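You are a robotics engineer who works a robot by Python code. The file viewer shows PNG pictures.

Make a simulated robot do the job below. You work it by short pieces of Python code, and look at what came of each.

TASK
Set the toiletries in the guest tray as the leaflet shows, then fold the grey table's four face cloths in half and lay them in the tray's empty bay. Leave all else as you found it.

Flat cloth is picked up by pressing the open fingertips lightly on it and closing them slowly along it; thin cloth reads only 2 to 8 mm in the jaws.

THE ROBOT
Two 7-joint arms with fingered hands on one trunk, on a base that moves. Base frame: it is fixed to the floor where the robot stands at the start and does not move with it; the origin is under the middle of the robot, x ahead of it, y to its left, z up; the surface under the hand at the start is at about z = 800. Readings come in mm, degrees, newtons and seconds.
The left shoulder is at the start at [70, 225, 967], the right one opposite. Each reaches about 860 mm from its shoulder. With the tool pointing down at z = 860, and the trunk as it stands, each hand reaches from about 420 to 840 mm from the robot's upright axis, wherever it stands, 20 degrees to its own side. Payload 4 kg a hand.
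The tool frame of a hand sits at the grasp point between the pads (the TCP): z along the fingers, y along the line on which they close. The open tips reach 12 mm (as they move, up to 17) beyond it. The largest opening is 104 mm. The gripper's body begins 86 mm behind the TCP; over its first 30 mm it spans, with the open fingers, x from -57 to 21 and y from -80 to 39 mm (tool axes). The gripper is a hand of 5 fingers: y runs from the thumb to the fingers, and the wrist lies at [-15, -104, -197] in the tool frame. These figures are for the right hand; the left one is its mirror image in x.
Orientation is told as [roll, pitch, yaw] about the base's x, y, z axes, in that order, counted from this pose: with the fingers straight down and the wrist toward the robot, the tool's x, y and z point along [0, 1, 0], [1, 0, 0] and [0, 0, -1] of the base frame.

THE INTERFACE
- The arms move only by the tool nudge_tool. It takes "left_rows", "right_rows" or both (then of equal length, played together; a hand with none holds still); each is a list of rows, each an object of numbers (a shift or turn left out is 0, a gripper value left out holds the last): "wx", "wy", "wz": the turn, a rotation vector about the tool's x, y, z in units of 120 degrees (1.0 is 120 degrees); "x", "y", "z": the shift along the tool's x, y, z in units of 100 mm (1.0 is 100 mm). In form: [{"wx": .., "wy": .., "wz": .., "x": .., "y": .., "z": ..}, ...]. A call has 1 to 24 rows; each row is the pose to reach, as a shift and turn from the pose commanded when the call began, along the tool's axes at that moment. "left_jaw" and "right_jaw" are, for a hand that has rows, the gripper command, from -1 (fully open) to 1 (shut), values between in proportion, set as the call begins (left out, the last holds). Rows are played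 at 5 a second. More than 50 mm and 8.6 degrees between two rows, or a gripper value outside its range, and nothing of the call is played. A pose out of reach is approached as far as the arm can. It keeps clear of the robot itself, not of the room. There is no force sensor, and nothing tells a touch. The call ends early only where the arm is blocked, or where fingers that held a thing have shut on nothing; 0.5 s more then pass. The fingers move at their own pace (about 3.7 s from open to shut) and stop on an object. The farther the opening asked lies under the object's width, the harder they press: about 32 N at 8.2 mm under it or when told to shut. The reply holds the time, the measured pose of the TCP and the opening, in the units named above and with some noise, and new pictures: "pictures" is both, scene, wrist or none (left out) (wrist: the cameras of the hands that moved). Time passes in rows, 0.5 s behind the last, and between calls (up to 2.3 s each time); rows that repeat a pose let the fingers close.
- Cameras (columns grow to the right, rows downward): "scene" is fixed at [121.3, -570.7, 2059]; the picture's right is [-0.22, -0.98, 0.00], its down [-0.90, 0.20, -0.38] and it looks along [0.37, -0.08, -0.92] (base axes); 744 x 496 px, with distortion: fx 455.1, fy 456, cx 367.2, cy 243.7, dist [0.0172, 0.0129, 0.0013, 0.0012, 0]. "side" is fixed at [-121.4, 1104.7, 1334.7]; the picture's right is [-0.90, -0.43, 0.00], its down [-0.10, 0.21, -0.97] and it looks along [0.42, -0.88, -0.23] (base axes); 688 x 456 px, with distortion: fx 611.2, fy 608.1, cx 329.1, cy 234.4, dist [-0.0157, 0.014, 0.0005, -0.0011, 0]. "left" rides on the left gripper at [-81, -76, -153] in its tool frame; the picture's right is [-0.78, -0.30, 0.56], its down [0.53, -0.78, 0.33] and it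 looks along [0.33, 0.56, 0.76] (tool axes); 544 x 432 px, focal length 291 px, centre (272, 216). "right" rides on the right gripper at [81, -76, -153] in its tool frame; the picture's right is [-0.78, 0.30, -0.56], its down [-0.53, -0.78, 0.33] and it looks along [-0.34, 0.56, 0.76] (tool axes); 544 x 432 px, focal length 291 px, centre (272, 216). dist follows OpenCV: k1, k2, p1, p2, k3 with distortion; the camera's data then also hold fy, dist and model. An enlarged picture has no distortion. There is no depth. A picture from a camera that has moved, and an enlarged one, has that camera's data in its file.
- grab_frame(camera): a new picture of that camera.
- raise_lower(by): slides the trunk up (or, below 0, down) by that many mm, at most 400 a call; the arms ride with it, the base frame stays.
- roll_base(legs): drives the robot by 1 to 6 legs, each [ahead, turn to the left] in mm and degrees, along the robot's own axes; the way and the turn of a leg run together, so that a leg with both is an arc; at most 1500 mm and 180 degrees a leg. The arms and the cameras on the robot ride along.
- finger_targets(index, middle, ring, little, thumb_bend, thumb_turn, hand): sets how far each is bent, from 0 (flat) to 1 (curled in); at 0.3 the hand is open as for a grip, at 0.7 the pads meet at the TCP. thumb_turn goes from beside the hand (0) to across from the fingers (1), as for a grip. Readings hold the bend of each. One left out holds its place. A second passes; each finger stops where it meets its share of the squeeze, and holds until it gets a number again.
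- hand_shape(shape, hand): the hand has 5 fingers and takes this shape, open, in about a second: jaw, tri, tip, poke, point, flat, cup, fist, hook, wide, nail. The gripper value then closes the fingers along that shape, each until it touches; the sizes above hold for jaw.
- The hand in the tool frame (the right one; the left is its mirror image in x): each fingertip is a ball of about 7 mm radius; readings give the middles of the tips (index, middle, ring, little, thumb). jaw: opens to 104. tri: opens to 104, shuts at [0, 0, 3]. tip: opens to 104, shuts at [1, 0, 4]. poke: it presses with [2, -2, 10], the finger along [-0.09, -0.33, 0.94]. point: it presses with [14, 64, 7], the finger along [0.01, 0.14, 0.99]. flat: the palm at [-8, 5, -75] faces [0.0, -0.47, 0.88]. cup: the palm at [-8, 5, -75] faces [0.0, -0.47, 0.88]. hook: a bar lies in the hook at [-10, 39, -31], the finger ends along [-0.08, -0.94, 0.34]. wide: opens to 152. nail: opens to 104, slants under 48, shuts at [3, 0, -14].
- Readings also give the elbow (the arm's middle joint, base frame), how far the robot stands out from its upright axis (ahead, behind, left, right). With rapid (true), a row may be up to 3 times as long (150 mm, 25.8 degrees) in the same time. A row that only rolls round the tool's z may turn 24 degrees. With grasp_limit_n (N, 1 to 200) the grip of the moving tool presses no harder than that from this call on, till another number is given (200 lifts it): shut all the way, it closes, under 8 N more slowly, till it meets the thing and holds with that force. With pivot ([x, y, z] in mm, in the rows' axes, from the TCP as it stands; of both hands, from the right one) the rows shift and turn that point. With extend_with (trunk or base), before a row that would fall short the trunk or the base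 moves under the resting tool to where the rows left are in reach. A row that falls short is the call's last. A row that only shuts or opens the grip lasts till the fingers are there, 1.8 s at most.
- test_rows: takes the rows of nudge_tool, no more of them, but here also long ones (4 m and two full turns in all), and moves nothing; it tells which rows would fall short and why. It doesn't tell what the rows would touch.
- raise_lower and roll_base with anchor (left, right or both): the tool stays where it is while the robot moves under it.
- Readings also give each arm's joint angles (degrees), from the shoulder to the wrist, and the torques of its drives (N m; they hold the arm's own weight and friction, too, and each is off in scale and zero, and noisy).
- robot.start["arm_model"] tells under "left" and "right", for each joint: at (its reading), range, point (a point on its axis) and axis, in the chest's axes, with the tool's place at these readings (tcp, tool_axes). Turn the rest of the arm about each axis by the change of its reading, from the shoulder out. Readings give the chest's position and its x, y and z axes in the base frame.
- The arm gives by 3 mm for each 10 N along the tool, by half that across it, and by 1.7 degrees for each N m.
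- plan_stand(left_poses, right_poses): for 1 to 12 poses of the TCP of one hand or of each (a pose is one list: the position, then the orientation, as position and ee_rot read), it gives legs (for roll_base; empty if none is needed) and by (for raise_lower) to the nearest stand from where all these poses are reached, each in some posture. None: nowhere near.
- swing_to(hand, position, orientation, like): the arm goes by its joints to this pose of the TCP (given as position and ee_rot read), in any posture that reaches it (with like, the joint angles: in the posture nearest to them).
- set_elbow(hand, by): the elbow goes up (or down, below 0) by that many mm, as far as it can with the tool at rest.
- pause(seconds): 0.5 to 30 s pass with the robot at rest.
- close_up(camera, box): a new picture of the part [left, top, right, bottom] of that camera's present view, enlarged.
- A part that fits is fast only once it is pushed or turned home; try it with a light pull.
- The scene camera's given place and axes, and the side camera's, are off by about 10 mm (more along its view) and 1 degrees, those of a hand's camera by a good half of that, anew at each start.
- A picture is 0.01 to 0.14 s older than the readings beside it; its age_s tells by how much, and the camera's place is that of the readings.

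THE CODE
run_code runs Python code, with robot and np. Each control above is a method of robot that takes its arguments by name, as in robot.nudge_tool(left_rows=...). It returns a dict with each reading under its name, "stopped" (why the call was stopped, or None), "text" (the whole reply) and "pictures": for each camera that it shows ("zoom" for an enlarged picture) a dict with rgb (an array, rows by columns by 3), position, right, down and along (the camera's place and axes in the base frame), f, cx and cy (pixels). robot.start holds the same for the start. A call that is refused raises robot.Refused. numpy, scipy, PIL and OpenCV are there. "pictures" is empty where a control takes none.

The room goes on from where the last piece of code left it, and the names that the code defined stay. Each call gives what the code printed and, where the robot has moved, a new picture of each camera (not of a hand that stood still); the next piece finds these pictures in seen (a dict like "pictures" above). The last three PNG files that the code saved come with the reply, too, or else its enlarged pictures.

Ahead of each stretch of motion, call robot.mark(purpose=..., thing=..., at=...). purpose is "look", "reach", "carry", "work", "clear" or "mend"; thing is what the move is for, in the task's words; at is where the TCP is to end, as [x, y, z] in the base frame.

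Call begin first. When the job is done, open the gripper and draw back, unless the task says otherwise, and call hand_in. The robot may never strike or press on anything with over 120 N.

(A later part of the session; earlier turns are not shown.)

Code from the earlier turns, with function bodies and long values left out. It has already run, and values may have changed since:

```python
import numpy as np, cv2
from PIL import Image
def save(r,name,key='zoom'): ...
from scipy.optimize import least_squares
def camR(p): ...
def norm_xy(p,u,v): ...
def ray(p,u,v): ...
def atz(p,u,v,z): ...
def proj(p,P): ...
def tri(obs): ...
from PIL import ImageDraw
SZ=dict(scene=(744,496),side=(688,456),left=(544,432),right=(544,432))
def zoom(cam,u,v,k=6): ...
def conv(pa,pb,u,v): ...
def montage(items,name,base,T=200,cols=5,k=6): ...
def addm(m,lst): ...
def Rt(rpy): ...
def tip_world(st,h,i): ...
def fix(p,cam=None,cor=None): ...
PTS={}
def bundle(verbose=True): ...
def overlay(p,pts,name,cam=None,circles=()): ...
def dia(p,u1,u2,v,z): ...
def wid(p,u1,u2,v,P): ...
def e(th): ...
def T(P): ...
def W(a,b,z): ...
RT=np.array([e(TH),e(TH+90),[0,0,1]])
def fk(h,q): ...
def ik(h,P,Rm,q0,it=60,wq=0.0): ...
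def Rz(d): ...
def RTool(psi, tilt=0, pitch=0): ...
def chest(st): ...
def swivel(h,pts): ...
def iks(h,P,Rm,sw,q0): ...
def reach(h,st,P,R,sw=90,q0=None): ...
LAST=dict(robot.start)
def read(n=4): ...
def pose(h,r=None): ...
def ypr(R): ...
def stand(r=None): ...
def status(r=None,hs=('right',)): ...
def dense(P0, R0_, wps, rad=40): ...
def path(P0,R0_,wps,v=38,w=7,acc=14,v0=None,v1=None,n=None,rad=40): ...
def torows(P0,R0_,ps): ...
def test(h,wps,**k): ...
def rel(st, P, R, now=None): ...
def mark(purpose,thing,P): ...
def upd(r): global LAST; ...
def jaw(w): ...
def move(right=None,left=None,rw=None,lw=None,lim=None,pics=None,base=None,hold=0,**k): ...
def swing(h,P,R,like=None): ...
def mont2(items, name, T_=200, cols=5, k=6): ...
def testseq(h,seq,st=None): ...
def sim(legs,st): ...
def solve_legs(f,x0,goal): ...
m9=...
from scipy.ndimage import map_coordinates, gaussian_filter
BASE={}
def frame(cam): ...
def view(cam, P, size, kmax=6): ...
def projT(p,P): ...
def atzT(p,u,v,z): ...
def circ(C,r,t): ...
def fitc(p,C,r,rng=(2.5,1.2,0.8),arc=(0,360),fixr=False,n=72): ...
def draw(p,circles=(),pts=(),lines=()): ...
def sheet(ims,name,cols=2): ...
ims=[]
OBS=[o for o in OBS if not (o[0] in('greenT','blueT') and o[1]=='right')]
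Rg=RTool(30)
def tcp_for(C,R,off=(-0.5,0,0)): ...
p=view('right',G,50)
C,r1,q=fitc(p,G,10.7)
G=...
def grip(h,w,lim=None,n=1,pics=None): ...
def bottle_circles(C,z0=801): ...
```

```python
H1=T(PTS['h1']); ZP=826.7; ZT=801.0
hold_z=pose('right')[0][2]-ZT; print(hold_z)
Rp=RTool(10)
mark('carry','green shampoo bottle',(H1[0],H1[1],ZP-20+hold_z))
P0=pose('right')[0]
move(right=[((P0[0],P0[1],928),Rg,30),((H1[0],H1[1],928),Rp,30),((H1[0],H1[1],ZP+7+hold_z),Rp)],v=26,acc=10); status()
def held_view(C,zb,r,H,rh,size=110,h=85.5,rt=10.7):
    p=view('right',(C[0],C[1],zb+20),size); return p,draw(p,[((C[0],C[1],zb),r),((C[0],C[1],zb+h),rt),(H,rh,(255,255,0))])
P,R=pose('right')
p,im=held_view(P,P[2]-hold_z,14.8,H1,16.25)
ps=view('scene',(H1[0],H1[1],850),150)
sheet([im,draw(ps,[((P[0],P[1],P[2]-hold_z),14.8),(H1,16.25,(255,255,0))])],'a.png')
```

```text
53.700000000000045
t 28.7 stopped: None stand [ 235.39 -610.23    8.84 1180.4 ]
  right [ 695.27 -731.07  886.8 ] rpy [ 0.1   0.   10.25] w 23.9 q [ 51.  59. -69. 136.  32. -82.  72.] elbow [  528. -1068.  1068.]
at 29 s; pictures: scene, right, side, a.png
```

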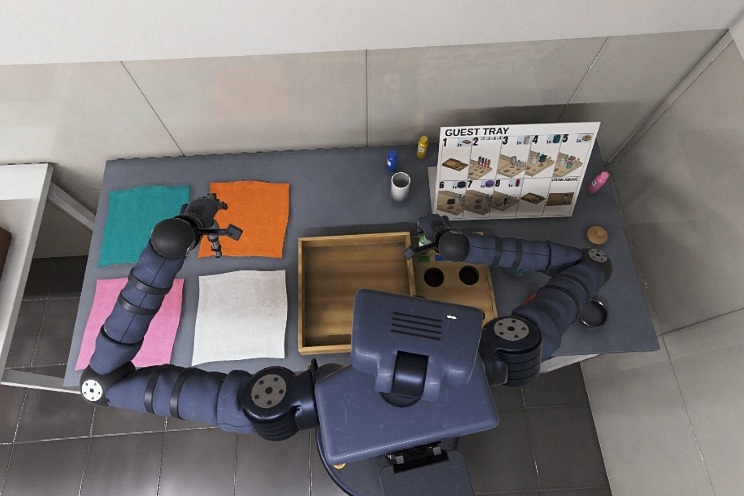

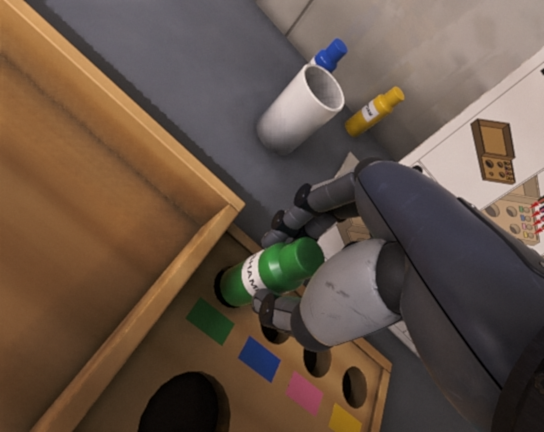

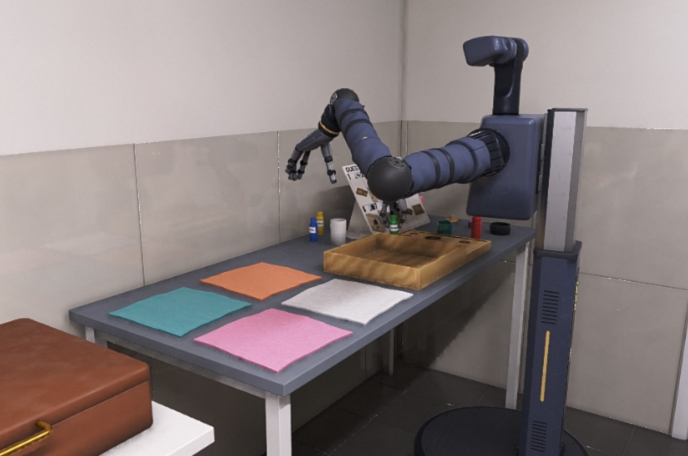

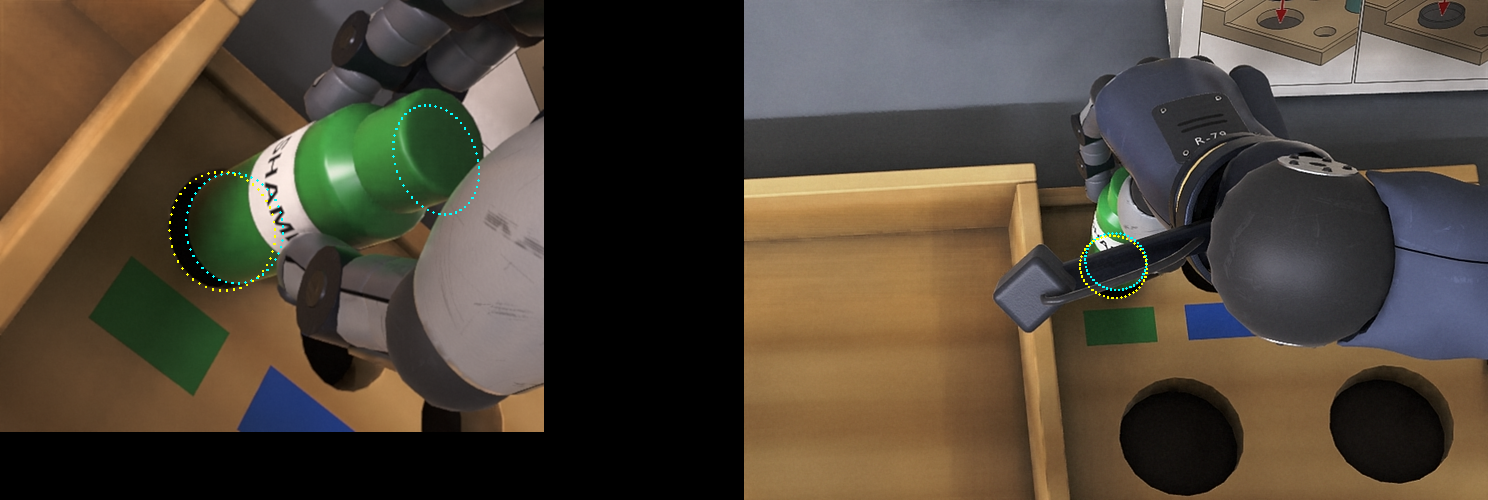

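```python
def bright(im,g=0.6): return Image.fromarray((255*(np.asarray(im)/255.)**g).astype(np.uint8))
def align(zb,r,H,rh,C0=None,span=85,size=None,show='a.png',rng=(2.0,1.2,0.8),h='right'):
    P,R=pose(h); C0=np.array([P[0],P[1],zb]) if C0 is None else np.array([C0[0],C0[1],zb])
    p=view(h,(C0+H)/2,size or 3.2*rh); cam=T(fix(p)['position']); be=np.degrees(np.arctan2(cam[1]-C0[1],cam[0]-C0[0]))
    Cb,rb,qb=fitc(p,C0,r,rng=rng,arc=(be-span,be+span),fixr=True)
    Ch,rh_,qh=fitc(p,H,rh,rng=rng,arc=(be-span+10,be+span-10),fixr=True)
    Cb2,rb2,qb2=fitc(p,Cb,r,rng=(0.8,0.6),arc=(be-span,be+span))
    print('bottom',Cb,round(qb,2),'free r',round(rb2,2),Cb2,'hole',Ch,round(qh,2),'shift',(Ch-Cb)[:2])
    sheet([bright(draw(p)),bright(draw(p,[(Cb,r),(Ch,rh,(255,255,0))]))],show)
    return (Ch-Cb)[:2],Cb,Ch,p
d,Cb,Ch,p=align(P[2]-hold_z,14.8,H1,16.25)
ims=[]
for n,r in [('h3',16.25),('h4',16.25),('cupT',27.9),('yelT',10.7),('blueT',10.7)]:
    C0=T(PTS[n]); p=view('right',C0,4*r); C,r1,q=fitc(p,C0,r,rng=(3,1.5,.8)); print(n,C0,C,r1,q); ims.append(draw(p,[(C,r1)]))
    globals()['_'+n]=(n,'right',{k:v for k,v in p.items() if k!='rgb'},*projT(p,C)[0])
sheet(ims,'b.png',3)
```

```text
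bottom [ 695.76 -731.25  833.1 ] 0.97 free r 15.1 [ 696.03 -731.5   833.1 ] hole [ 695.58 -729.91  826.74] 0.94 shift [-0.18  1.34]
h3 [ 695.17 -828.47  826.73] [ 695.6  -828.03  826.73] 16.26200413586689 0.7638888888888888
h4 [ 694.97 -877.51  826.73] [ 695.62 -877.15  826.73] 16.306583154840595 1.0
cupT [ 892.55 -680.63  887.63] [ 892.44 -680.01  887.63] 28.17825972864607 0.75
yelT [1034.42 -764.57  886.32] [1034.68 -764.21  886.32] 11.50825342085294 0.4583333333333333
blueT [ 989.78 -665.06  886.34] [ 989.94 -664.3   886.34] 11.217745841295004 0.4583333333333333
at 29 s; pictures: a.png, b.png
```

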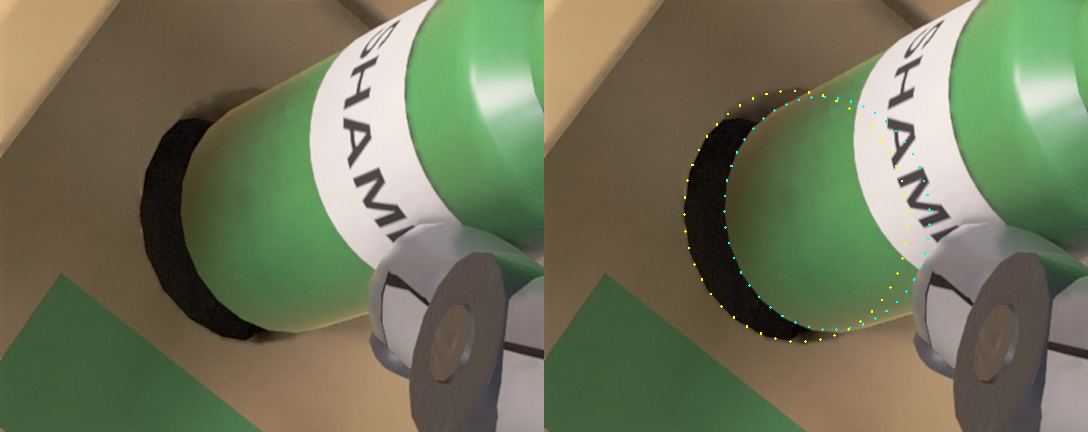

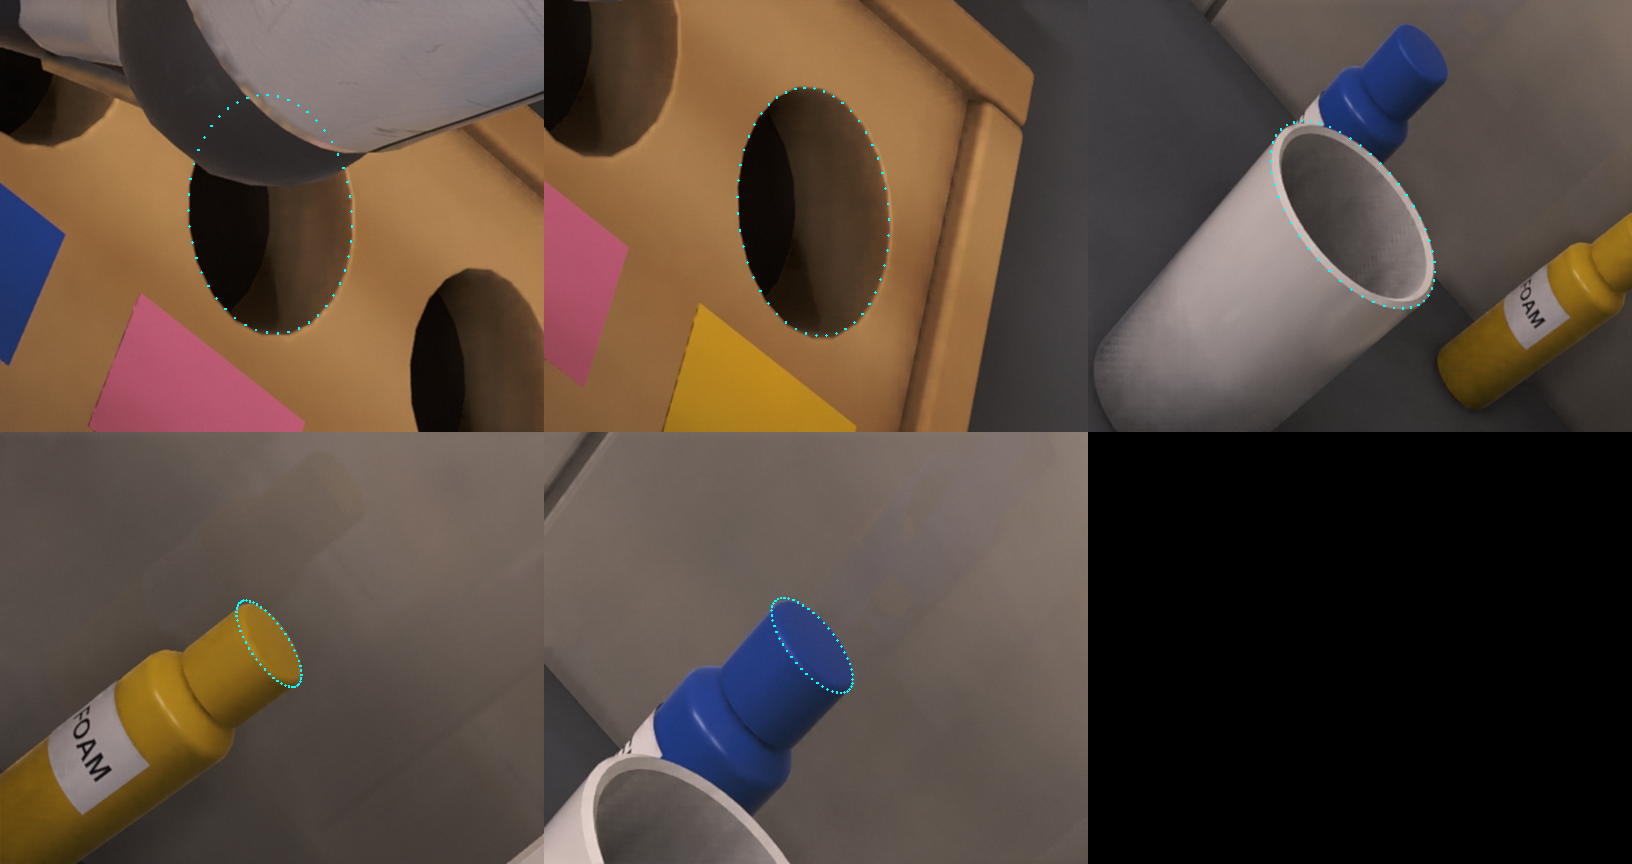

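```python
OBS+= [_h3,_h4,_cupT]
H4=np.array([695.62,-877.15,826.73]); p=view('right',H4,65)
im=gaussian_filter(np.sqrt(p['rgb'].astype(float).mean(2)),1.0)
t=np.radians(np.linspace(-80,-30,15)); prof=[]
zs=np.arange(798,816,0.25)
for z in zs:
    uv=projT(p,circ((H4[0],H4[1],z),16.25,t)); prof.append(map_coordinates(im,[uv[:,1]-.5,uv[:,0]-.5],order=1).mean())
ZF=zs[np.argmax(np.gradient(prof))]; print('floor',ZF)
P,R=pose('right'); d=np.array([-0.3,1.45])
if not 803<ZF<811: ZF=806.7
move(right=[((P[0]+d[0],P[1]+d[1],P[2]-2),R,1.5),((P[0]+d[0],P[1]+d[1],ZF+hold_z),R)],v=6,acc=4,v0=2,v1=2); status()
P,R=pose('right')
p=view('right',(P[0],P[1],840),110)
sheet([bright(draw(p,[((695.58,-729.9,ZF+85.5),10.7),((695.58,-729.9,ZP),16.25,(255,255,0))])),draw(view('side',(695,-730,880),170),[((695.3,-730.3,ZF+85.5),10.7)])],'a.png')
```

```text
floor 807.25
t 30.4 stopped: None stand [ 235.19 -610.27    8.84 1180.5 ]
  right [ 694.58 -729.36  862.  ] rpy [ 0.1  -0.1  10.25] w 23.9 q [ 48.  58. -71. 134.  28. -80.  73.] elbow [  525. -1066.  1057.]
at 30 s; pictures: scene, right, side, a.png
```

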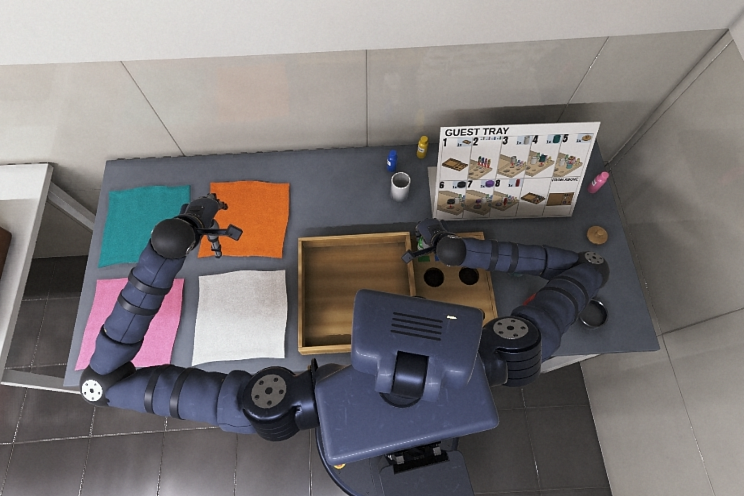

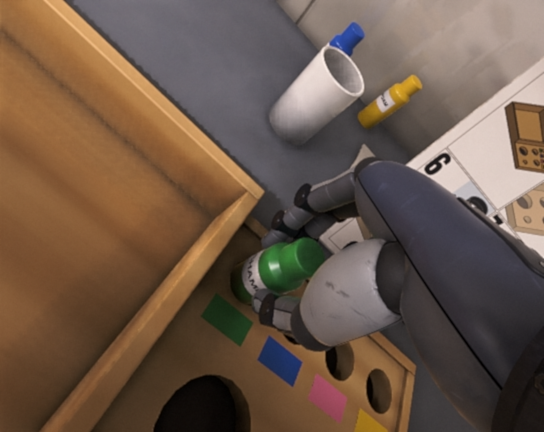

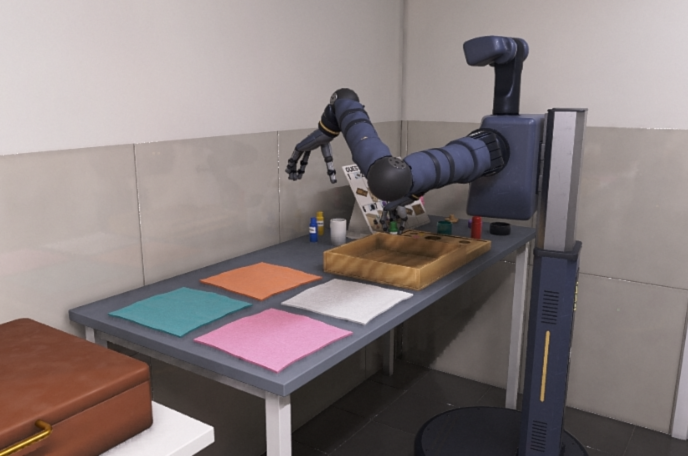

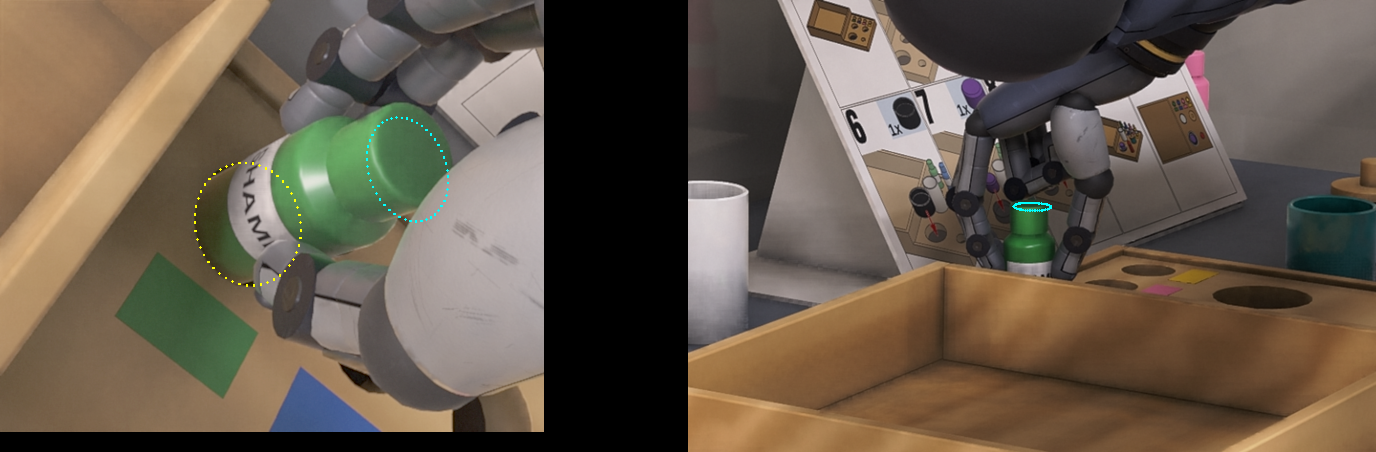

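```python
P,R=pose('right'); zt=P[2]-hold_z+85.4
p=view('right',(P[0],P[1],zt),50); C,r1,q=fitc(p,(P[0]+1.5,P[1]+2,zt),10.7,rng=(3,1.5,.8),fixr=True)
top=R.T@(C-P); bot=RTool(10).T@(Cb-np.array([695.27,-731.07,886.8])); print(top,q,bot); OFF=bot+(top-bot)*(bot[2]-3.5)/(bot[2]-top[2]); print('axis at the pads',OFF)
draw(p,[(C,r1)]).save('b.png')
mark('clear','green shampoo bottle',(P[0],P[1],925))
grip('right',46)
B=np.array([989.9,-664.5,886.35]); Rg=RTool(10)
mark('reach','blue shower gel bottle',(B[0],B[1],855))
P,R=pose('right')
move(right=[((P[0],P[1],935),R,25),((B[0],B[1],935),Rg,25),((B[0],B[1],903),Rg)],v=36); status()
p=view('right',B,50); C,r1,q=fitc(p,B,10.7,fixr=True); print(B,C,r1,q)
p2=view('right',(B[0],B[1],850),130)
sheet([draw(p,[(C,r1)]),draw(p2,bottle_circles(C)),draw(view('side',(990,-665,900),170),bottle_circles(C))],'a.png',3)
```

```text
[  0.3    4.03 -31.69] 0.4722222222222222 [-0.26  0.45 53.7 ]
axis at the pads [0.07 2.55 3.5 ]
grip 45.2 [[9.6, 30.5, 3.3], [-9.2, 31.0, 3.8], [-24.9, -7.2, -56.6], [-37.2, -7.9, -62.4], [-0.4, -30.8, 2.8]] None
t 35.2 stopped: None stand [ 235.3  -610.35    8.84 1180.2 ]
  right [ 990.28 -664.73  903.8 ] rpy [ 0.1  -0.1   9.95] w 45.4 q [ 70.  24. -66.  62.  46. -64.  36.] elbow [ 647. -892. 1084.]
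[ 989.9  -664.5   886.35] [ 989.9  -664.03  886.35] 10.7 0.7638888888888888
at 35 s; pictures: scene, right, side, b.png
```

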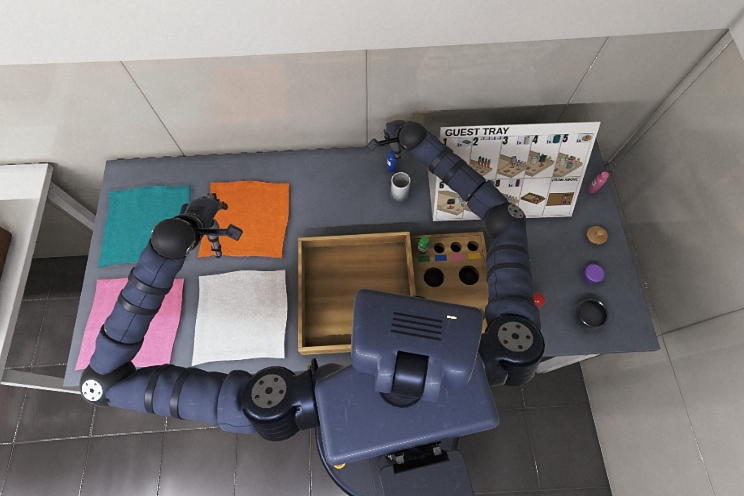

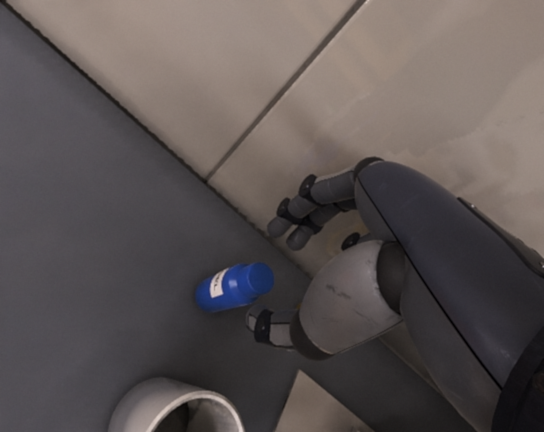

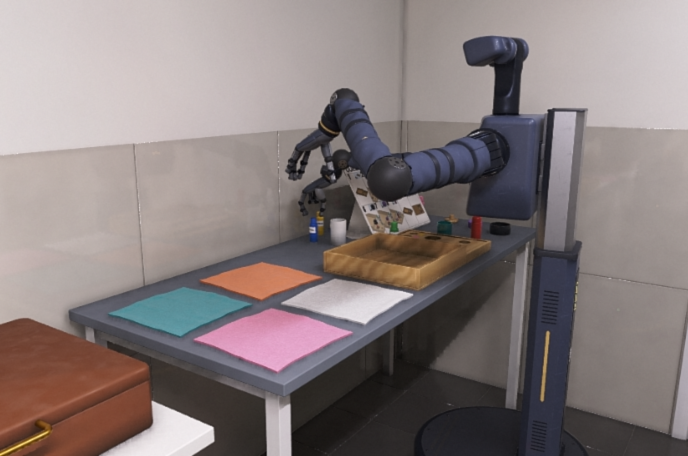

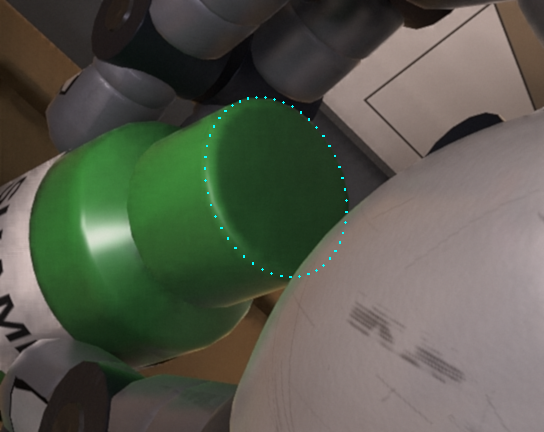

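```python
B=C; Rg=RTool(10,0,2); OFF=(0,1.3,0)
move(right=[(tcp_for((B[0],B[1],855),Rg,OFF),Rg)],v=16,acc=8)
grip('right',0,lim=10); status()
P0,R0g=pose('right'); hold_z=P0[2]-ZT
ims=[draw(view('right',(B[0],B[1],845),110),bottle_circles(B)),draw(view('side',(990,-665,870),170),bottle_circles(B))]
sheet(ims,'b.png')
if 20<LAST['right_width']<30:
    H2=np.array([695.6,-779.0,ZP]); Rp=Rg
    mark('carry','blue shower gel bottle',(H2[0],H2[1],ZF+hold_z))
    Q=tcp_for((H2[0],H2[1],ZP+7+hold_z),Rp,(0,1.3,0))
    move(right=[((P0[0],P0[1],968),Rg,30),((800,-700,968),Rg,60),((Q[0]+10,Q[1],968),Rp,35),(Q,Rp)],v=34,acc=12); status()
    P,R=pose('right')
    d,Cb,Ch,p=align(P[2]-hold_z,14.8,H2,16.25,C0=H2,rng=(3,1.5,.8))
```

```text
grip 20.9 [[8.0, 15.6, 3.9], [-7.8, 16.4, 2.6], [-23.5, -6.9, -59.7], [-36.4, -7.0, -66.5], [0.2, -22.9, 3.1]] None
t 38.5 stopped: None stand [ 235.29 -610.25    8.84 1180.2 ]
  right [ 988.49 -664.32  855.1 ] rpy [ 0.1  -1.9  10.05] w 20.9 q [ 66.  24. -67.  61.  41. -57.  39.] elbow [ 639. -891. 1059.]
t 42.4 stopped: None stand [ 235.5  -610.32    8.84 1179.5 ]
  right [ 693.94 -779.14  887.1 ] rpy [-0.   -2.1   9.95] w 20.3 q [ 47.  70. -67. 138.  31. -73.  70.] elbow [  485. -1106.  1096.]
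bottom [ 696.05 -780.26  833.  ] 1.0 free r 14.91 [ 696.15 -780.34  833.  ] hole [ 695.78 -778.85  826.7 ] 0.97 shift [-0.26  1.41]
at 42 s; pictures: scene, right, side, b.png, a.png
```

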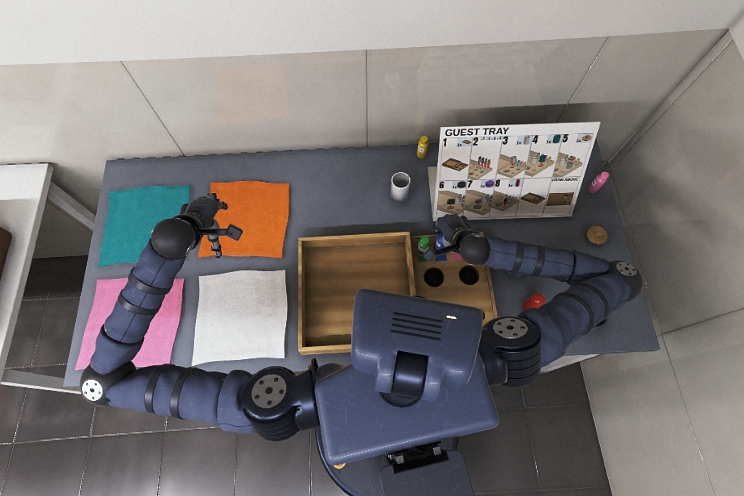

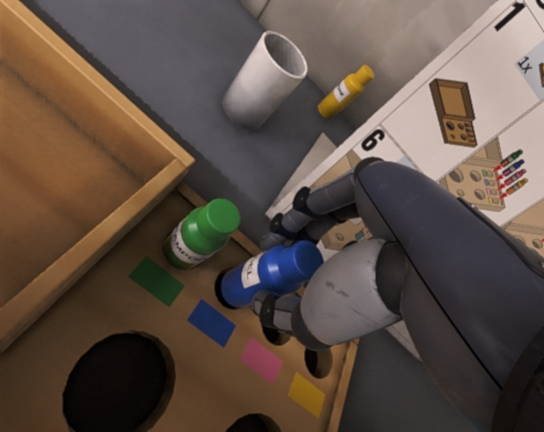

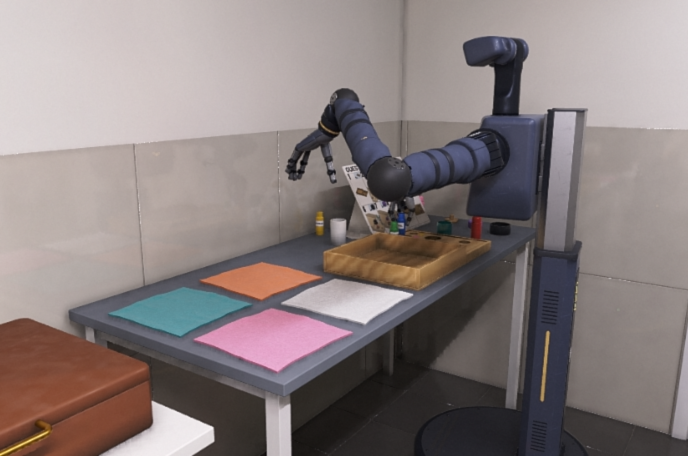

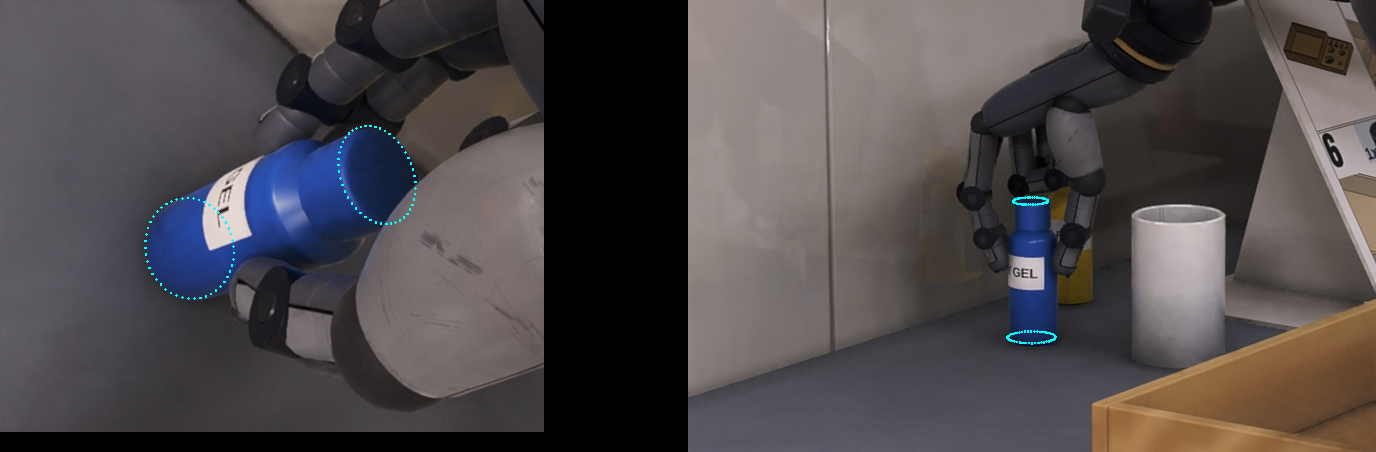

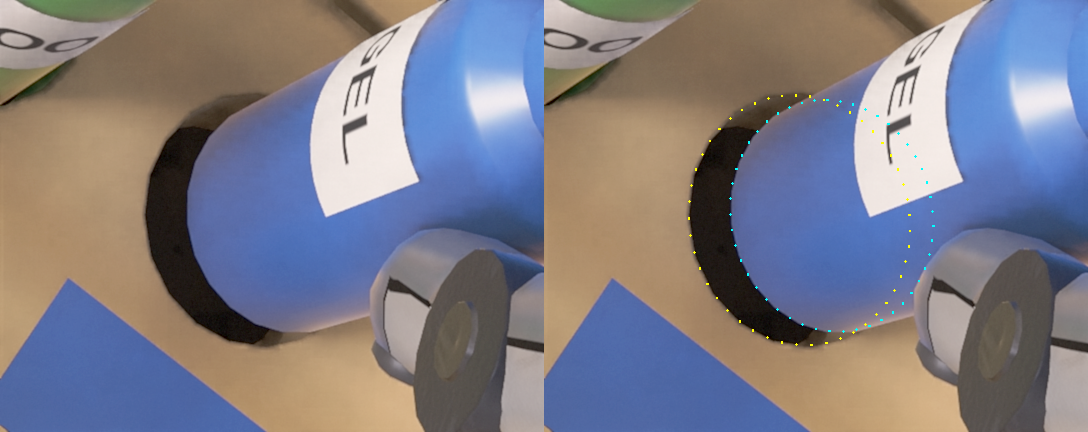

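```python
def insert(d,z,v=6,h='right'):
    P,R=pose(h)
    move(**{h:[((P[0]+d[0],P[1]+d[1],P[2]-2),R,1.5),((P[0]+d[0],P[1]+d[1],z),R)]},v=v,acc=4,v0=2,v1=2); status(hs=(h,))
insert(d*0.9,ZF+hold_z-0.5)
def check(H,ztop,rt,rh,size=110):
    p=view('right',(H[0],H[1],840),size)
    sheet([bright(draw(p,[((H[0],H[1],ztop),rt),((H[0],H[1],ZP),rh,(255,255,0))]),0.8),draw(view('side',(H[0],H[1],880),170),[((H[0],H[1],ztop),rt)])],'a.png')
check(H2,ZF+85.4,10.7,16.25)
PK=np.array([873.4,-1281.5,886.35])
Rk=RTool(-15,0,2)
testseq('right',[((695,-779,935),Rp),((690,-1000,945),RTool(0,0,2)),((720,-1270,945),Rk),((872,-1281,935),Rk),((872,-1281,855),Rk),((872,-1281,925),Rk),((720,-1270,965),Rk),((690,-1000,965),RTool(0,0,2)),((694,-828,965),Rp),((694,-828,860),Rp)])
q1,err,pts,sw=reach('right',stand(),(872,-1281,855),Rk,80); print(q1,err,pts[3],pts[5])
```

```text
t 43.9 stopped: None stand [ 235.09 -610.28    8.84 1179.6 ]
  right [ 693.99 -777.61  862.7 ] rpy [ 0.   -2.2   9.95] w 20.0 q [ 44.  69. -68. 136.  26. -71.  72.] elbow [  485. -1103.  1086.]
every row is in reach
[ 52.2   66.26 -48.2   31.43  90.94 -44.02 -22.13] 1.436366034743339e-13 [  506.66 -1095.35  1100.53] [  760.58 -1266.65  1048.53]
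at 44 s; pictures: scene, right, side, a.png
```

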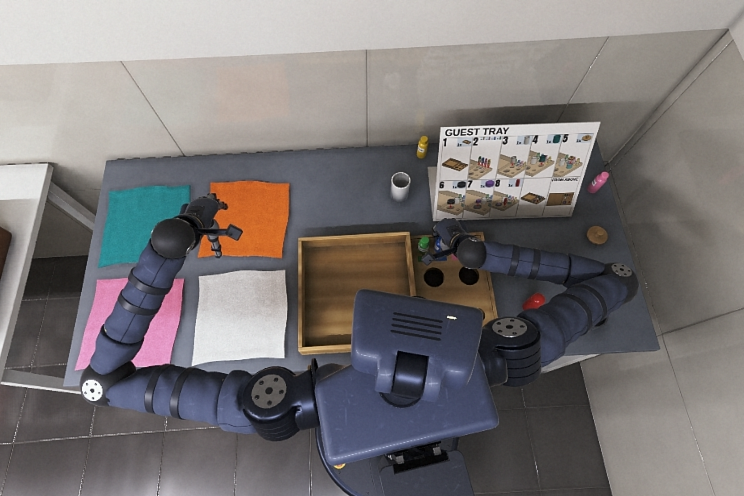

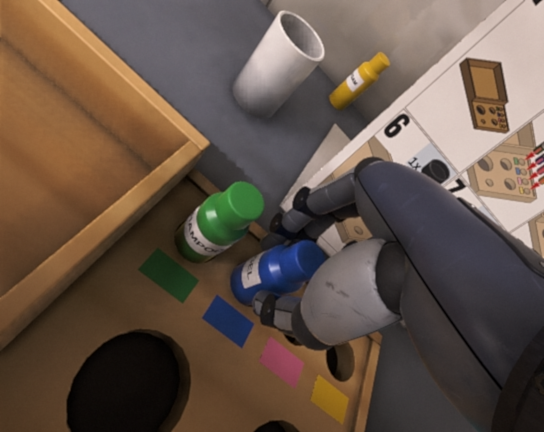

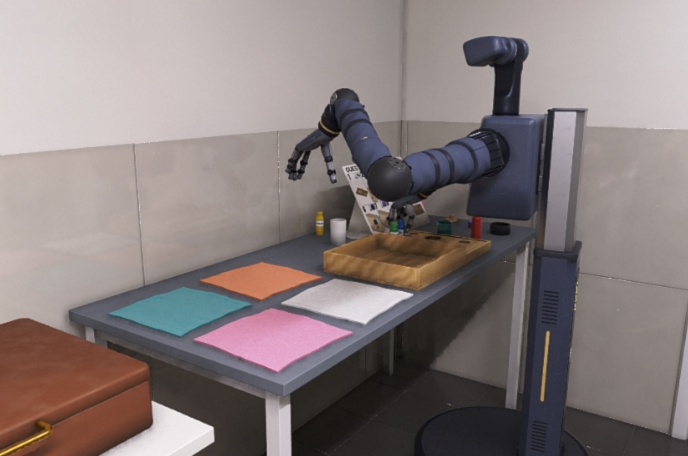

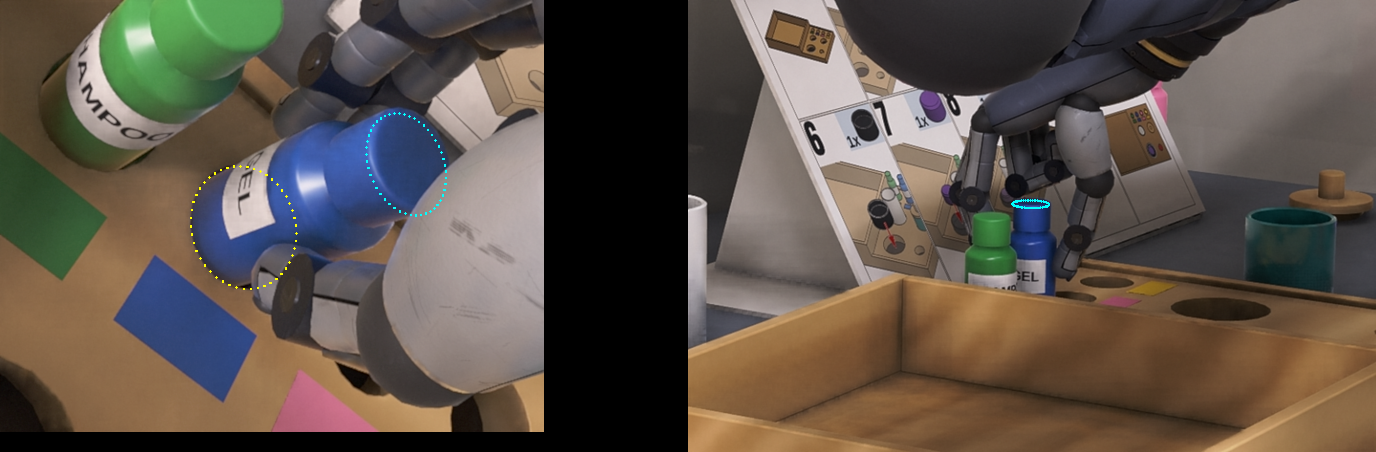

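```python
Rk=RTool(-12,0,2)
r=testseq('right',[((695,-779,935),Rp),((725,-1000,940),RTool(0,0,2)),((760,-1265,940),Rk),((870,-1281,925),Rk),((870,-1281,855),Rk),((870,-1281,925),Rk),((760,-1265,955),Rk),((725,-1000,955),RTool(0,0,2)),((694,-828,950),Rp),((694,-828,860),Rp),((694,-828,935),Rp),((800,-650,950),RTool(-10)),((1030,-690,930),RTool(-65,15)),((1033,-764,852),RTool(-65,15))])
if 'every row' in r['text']:
    P,R=pose('right'); mark('clear','blue shower gel bottle',(P[0],P[1],935))
    grip('right',46)
    mark('reach','pink lotion bottle',(PK[0],PK[1],855))
    P,R=pose('right'); OFF=(0,3,0); Q=tcp_for((PK[0],PK[1],908),Rk,OFF)
    move(right=[((P[0],P[1],940),R,25),((725,-1000,942),RTool(0,0,2),80),((765,-1275,942),Rk,70),((Q[0],Q[1],935),Rk,20),(Q,Rk)],v=40); status()
    p=view('right',PK,50); C,r1,q=fitc(p,PK,10.7,rng=(3,1.5,.8),fixr=True); print(PK,C,r1,q)
    p2=view('right',(PK[0],PK[1],850),130)
    sheet([draw(p,[(C,r1)]),draw(p2,bottle_circles(C))],'a.png')
```

```text
every row is in reach
grip 46.3 [[7.9, 29.5, 4.2], [-8.0, 30.5, 4.5], [-25.2, -6.7, -56.2], [-37.0, -7.6, -62.5], [-0.3, -31.7, 3.3]] None
t 50.1 stopped: None stand [ 235.32 -610.45    8.84 1180.3 ]
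  right [  869.89 -1280.76   908.6 ] rpy [ -0.1   -2.   -11.95] w 46.3 q [ 59.  71. -55.  37.  94. -49. -22.] elbow [  495. -1109.  1129.]
[  873.4  -1281.5    886.35] [  874.08 -1282.32   886.35] 10.7 0.5555555555555556
at 50 s; pictures: scene, right, side, a.png
```

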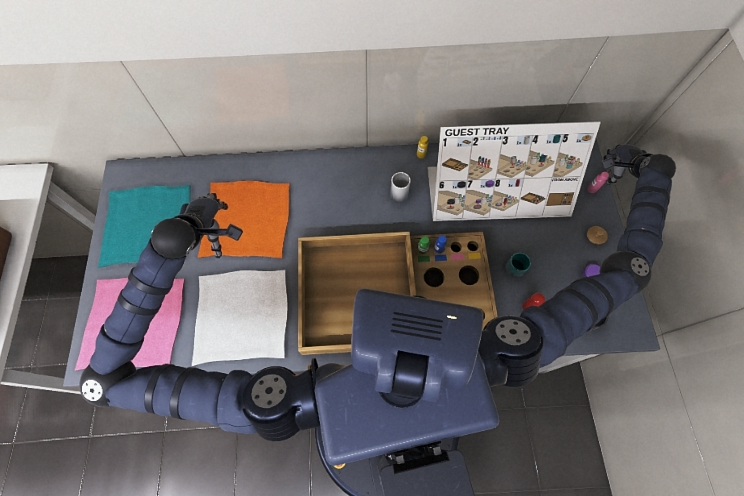

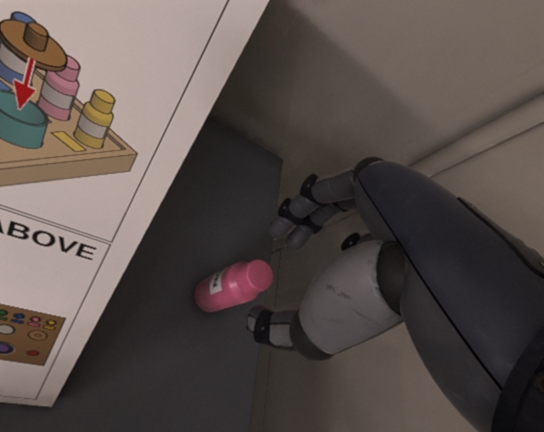

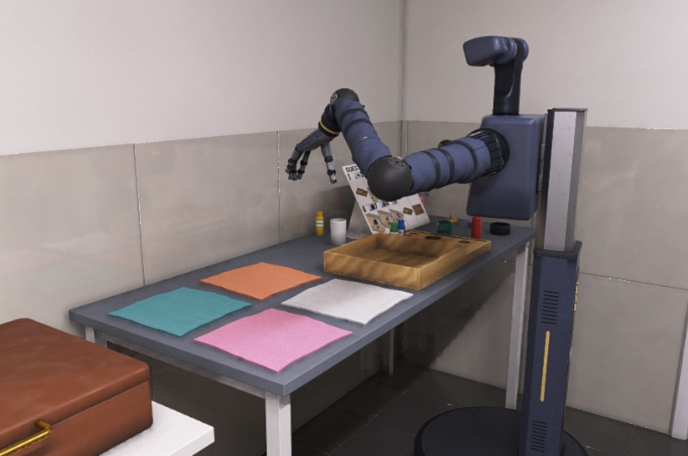

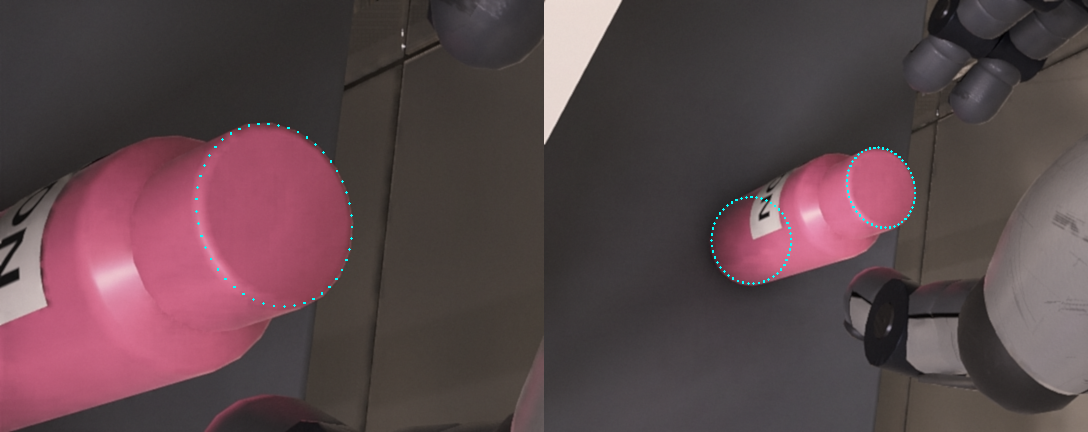

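```python
PK=C
move(right=[(tcp_for((PK[0],PK[1],855),Rk,OFF),Rk)],v=16,acc=8)
grip('right',0,lim=10); status()
def base_in_tool(C0,r,zb=ZT,h='right',show='b.png',top=None):
    P,R=pose(h); C0=np.array([C0[0],C0[1],zb]); p=view(h,C0+[0,0,15],5*r); cam=T(fix(p)['position']); be=np.degrees(np.arctan2(cam[1]-C0[1],cam[0]-C0[0]))
    Cb,rb,qb=fitc(p,C0,r,rng=(2.5,1.2,.8),arc=(be-80,be+80),fixr=True); print('base',Cb,round(qb,2),'in tool',R.T@(Cb-P))
    if qb<0.5: Cb=C0
    p2=view(h,C0+[0,0,40],120)
    sheet([bright(draw(p,[(Cb,r)])),bright(draw(p2,[(Cb,r)]+([(Cb+[0,0,top[0]],top[1])] if top else [])))],show); return R.T@(Cb-P)
BT=base_in_tool(PK,14.8,top=(85.4,10.7))
P0,_=pose('right'); hold_z=P0[2]-ZT
if 18<LAST['right_width']<30:
    H3=np.array([695.7,-828.0,ZP]); Rp=RTool(10,0,2)
    mark('carry','pink lotion bottle',(H3[0],H3[1],ZF+hold_z))
    Q=tcp_for((H3[0],H3[1],ZP+7),Rp,BT)
    move(right=[((P0[0],P0[1],925),Rk,35),((765,-1275,945),Rk,70),((722,-1000,945),RTool(0,0,2),80),((Q[0],Q[1]-5,935),Rp,30),(Q,Rp)],v=36,acc=12); status()
    P,R=pose('right')
    d,Cb,Ch,p=align((P+R@BT)[2],14.8,H3,16.25,C0=H3,rng=(3,1.5,.8))
```

```text
grip 23.2 [[9.2, 20.7, 3.8], [-8.9, 17.7, 4.2], [-25.3, -7.3, -58.6], [-35.9, -7.0, -66.2], [0.0, -20.2, 4.0]] None
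t 53.3 stopped: None stand [ 235.44 -610.53    8.84 1180.3 ]
  right [  870.92 -1282.1    854.6 ] rpy [ -0.1   -2.   -11.95] w 23.2 q [ 55.  66. -52.  28.  97. -44. -29.] elbow [  512. -1094.  1104.]
base [  873.45 -1281.32   801.  ] 1.0 in tool [ 1.39  0.43 53.65]
t 57.7 stopped: None stand [ 235.6  -610.3     8.84 1180.7 ]
  right [ 695.05 -829.03  887.7 ] rpy [ 0.1  -2.1   9.95] w 23.6 q [ 40.  81. -61. 137.  34. -62.  67.] elbow [  441. -1133.  1133.]
bottom [ 697.8  -825.28  834.11] 0.96 free r 15.05 [ 698.06 -825.44  834.11] hole [ 695.92 -827.81  826.7 ] 0.96 shift [-1.88 -2.53]
at 58 s; pictures: scene, right, side, b.png, a.png
```

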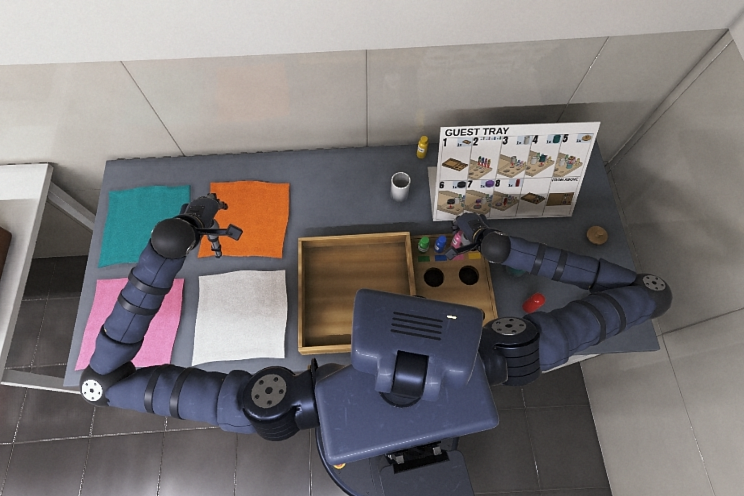

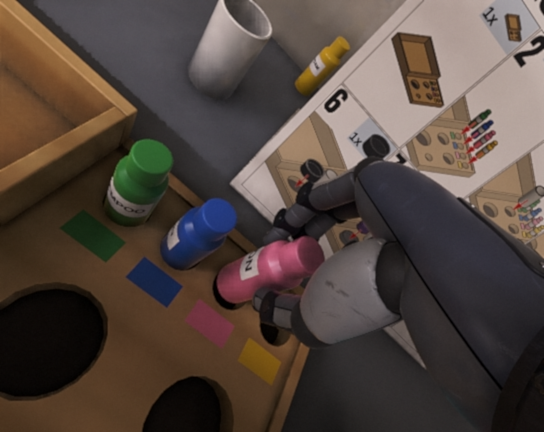

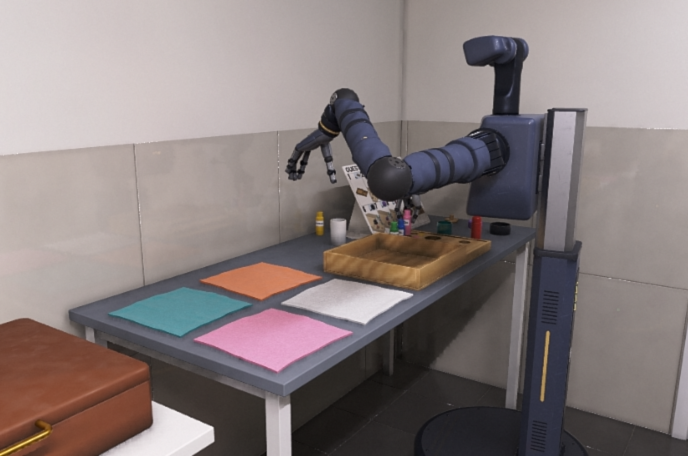

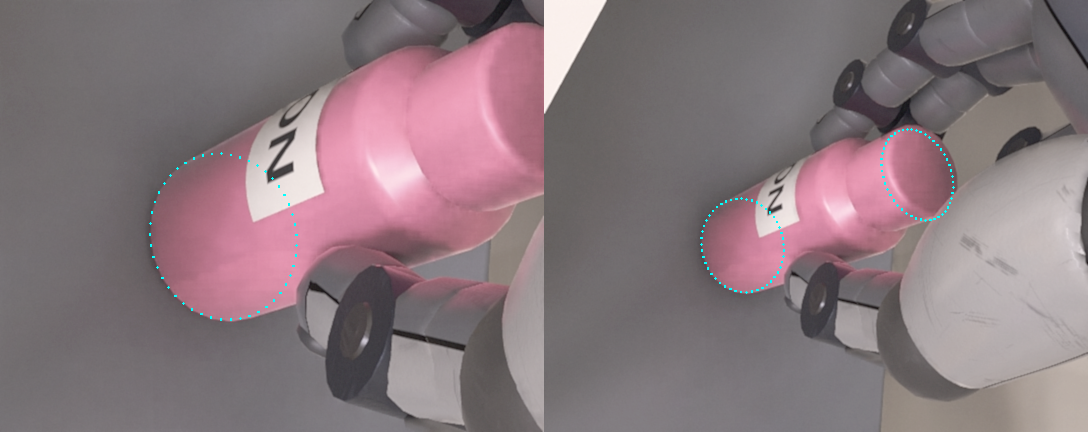

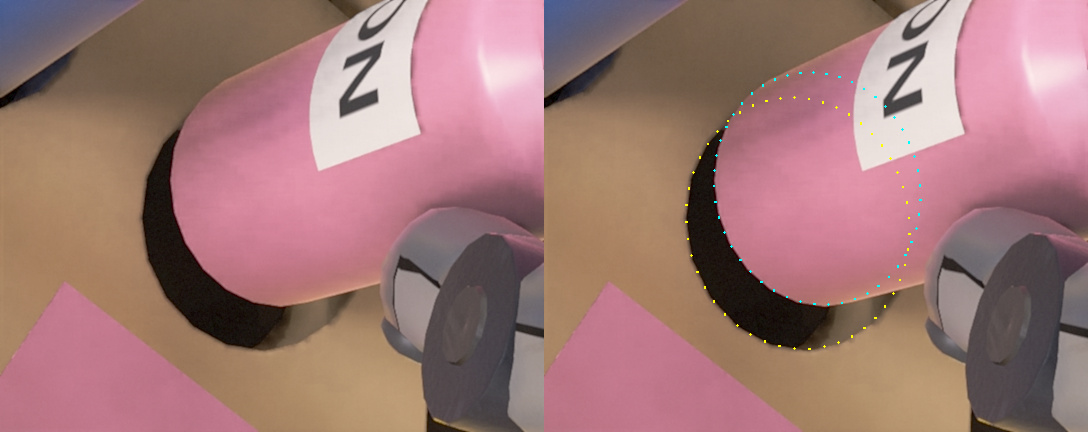

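```python
zt=Cb[2]+85.4
p=view('right',(Cb[0],Cb[1],zt),50); C,r1,q=fitc(p,(Cb[0],Cb[1],zt),10.7,rng=(3,1.5,.8),fixr=True); print('top',C,q,'lean',C-Cb)
insert(d,ZF+hold_z-0.7)
check(H3,ZF+85.4,10.7,16.25)
```

```text
top [ 698.92 -828.13  919.51] 0.5972222222222222 lean [ 1.12 -2.84 85.4 ]
t 59.2 stopped: None stand [ 235.3  -610.35    8.84 1180.7 ]
  right [ 693.35 -831.65  862.2 ] rpy [ 0.2  -2.1  10.05] w 23.6 q [ 37.  80. -63. 135.  29. -59.  69.] elbow [  441. -1132.  1126.]
at 59 s; pictures: scene, right, side, a.png
```

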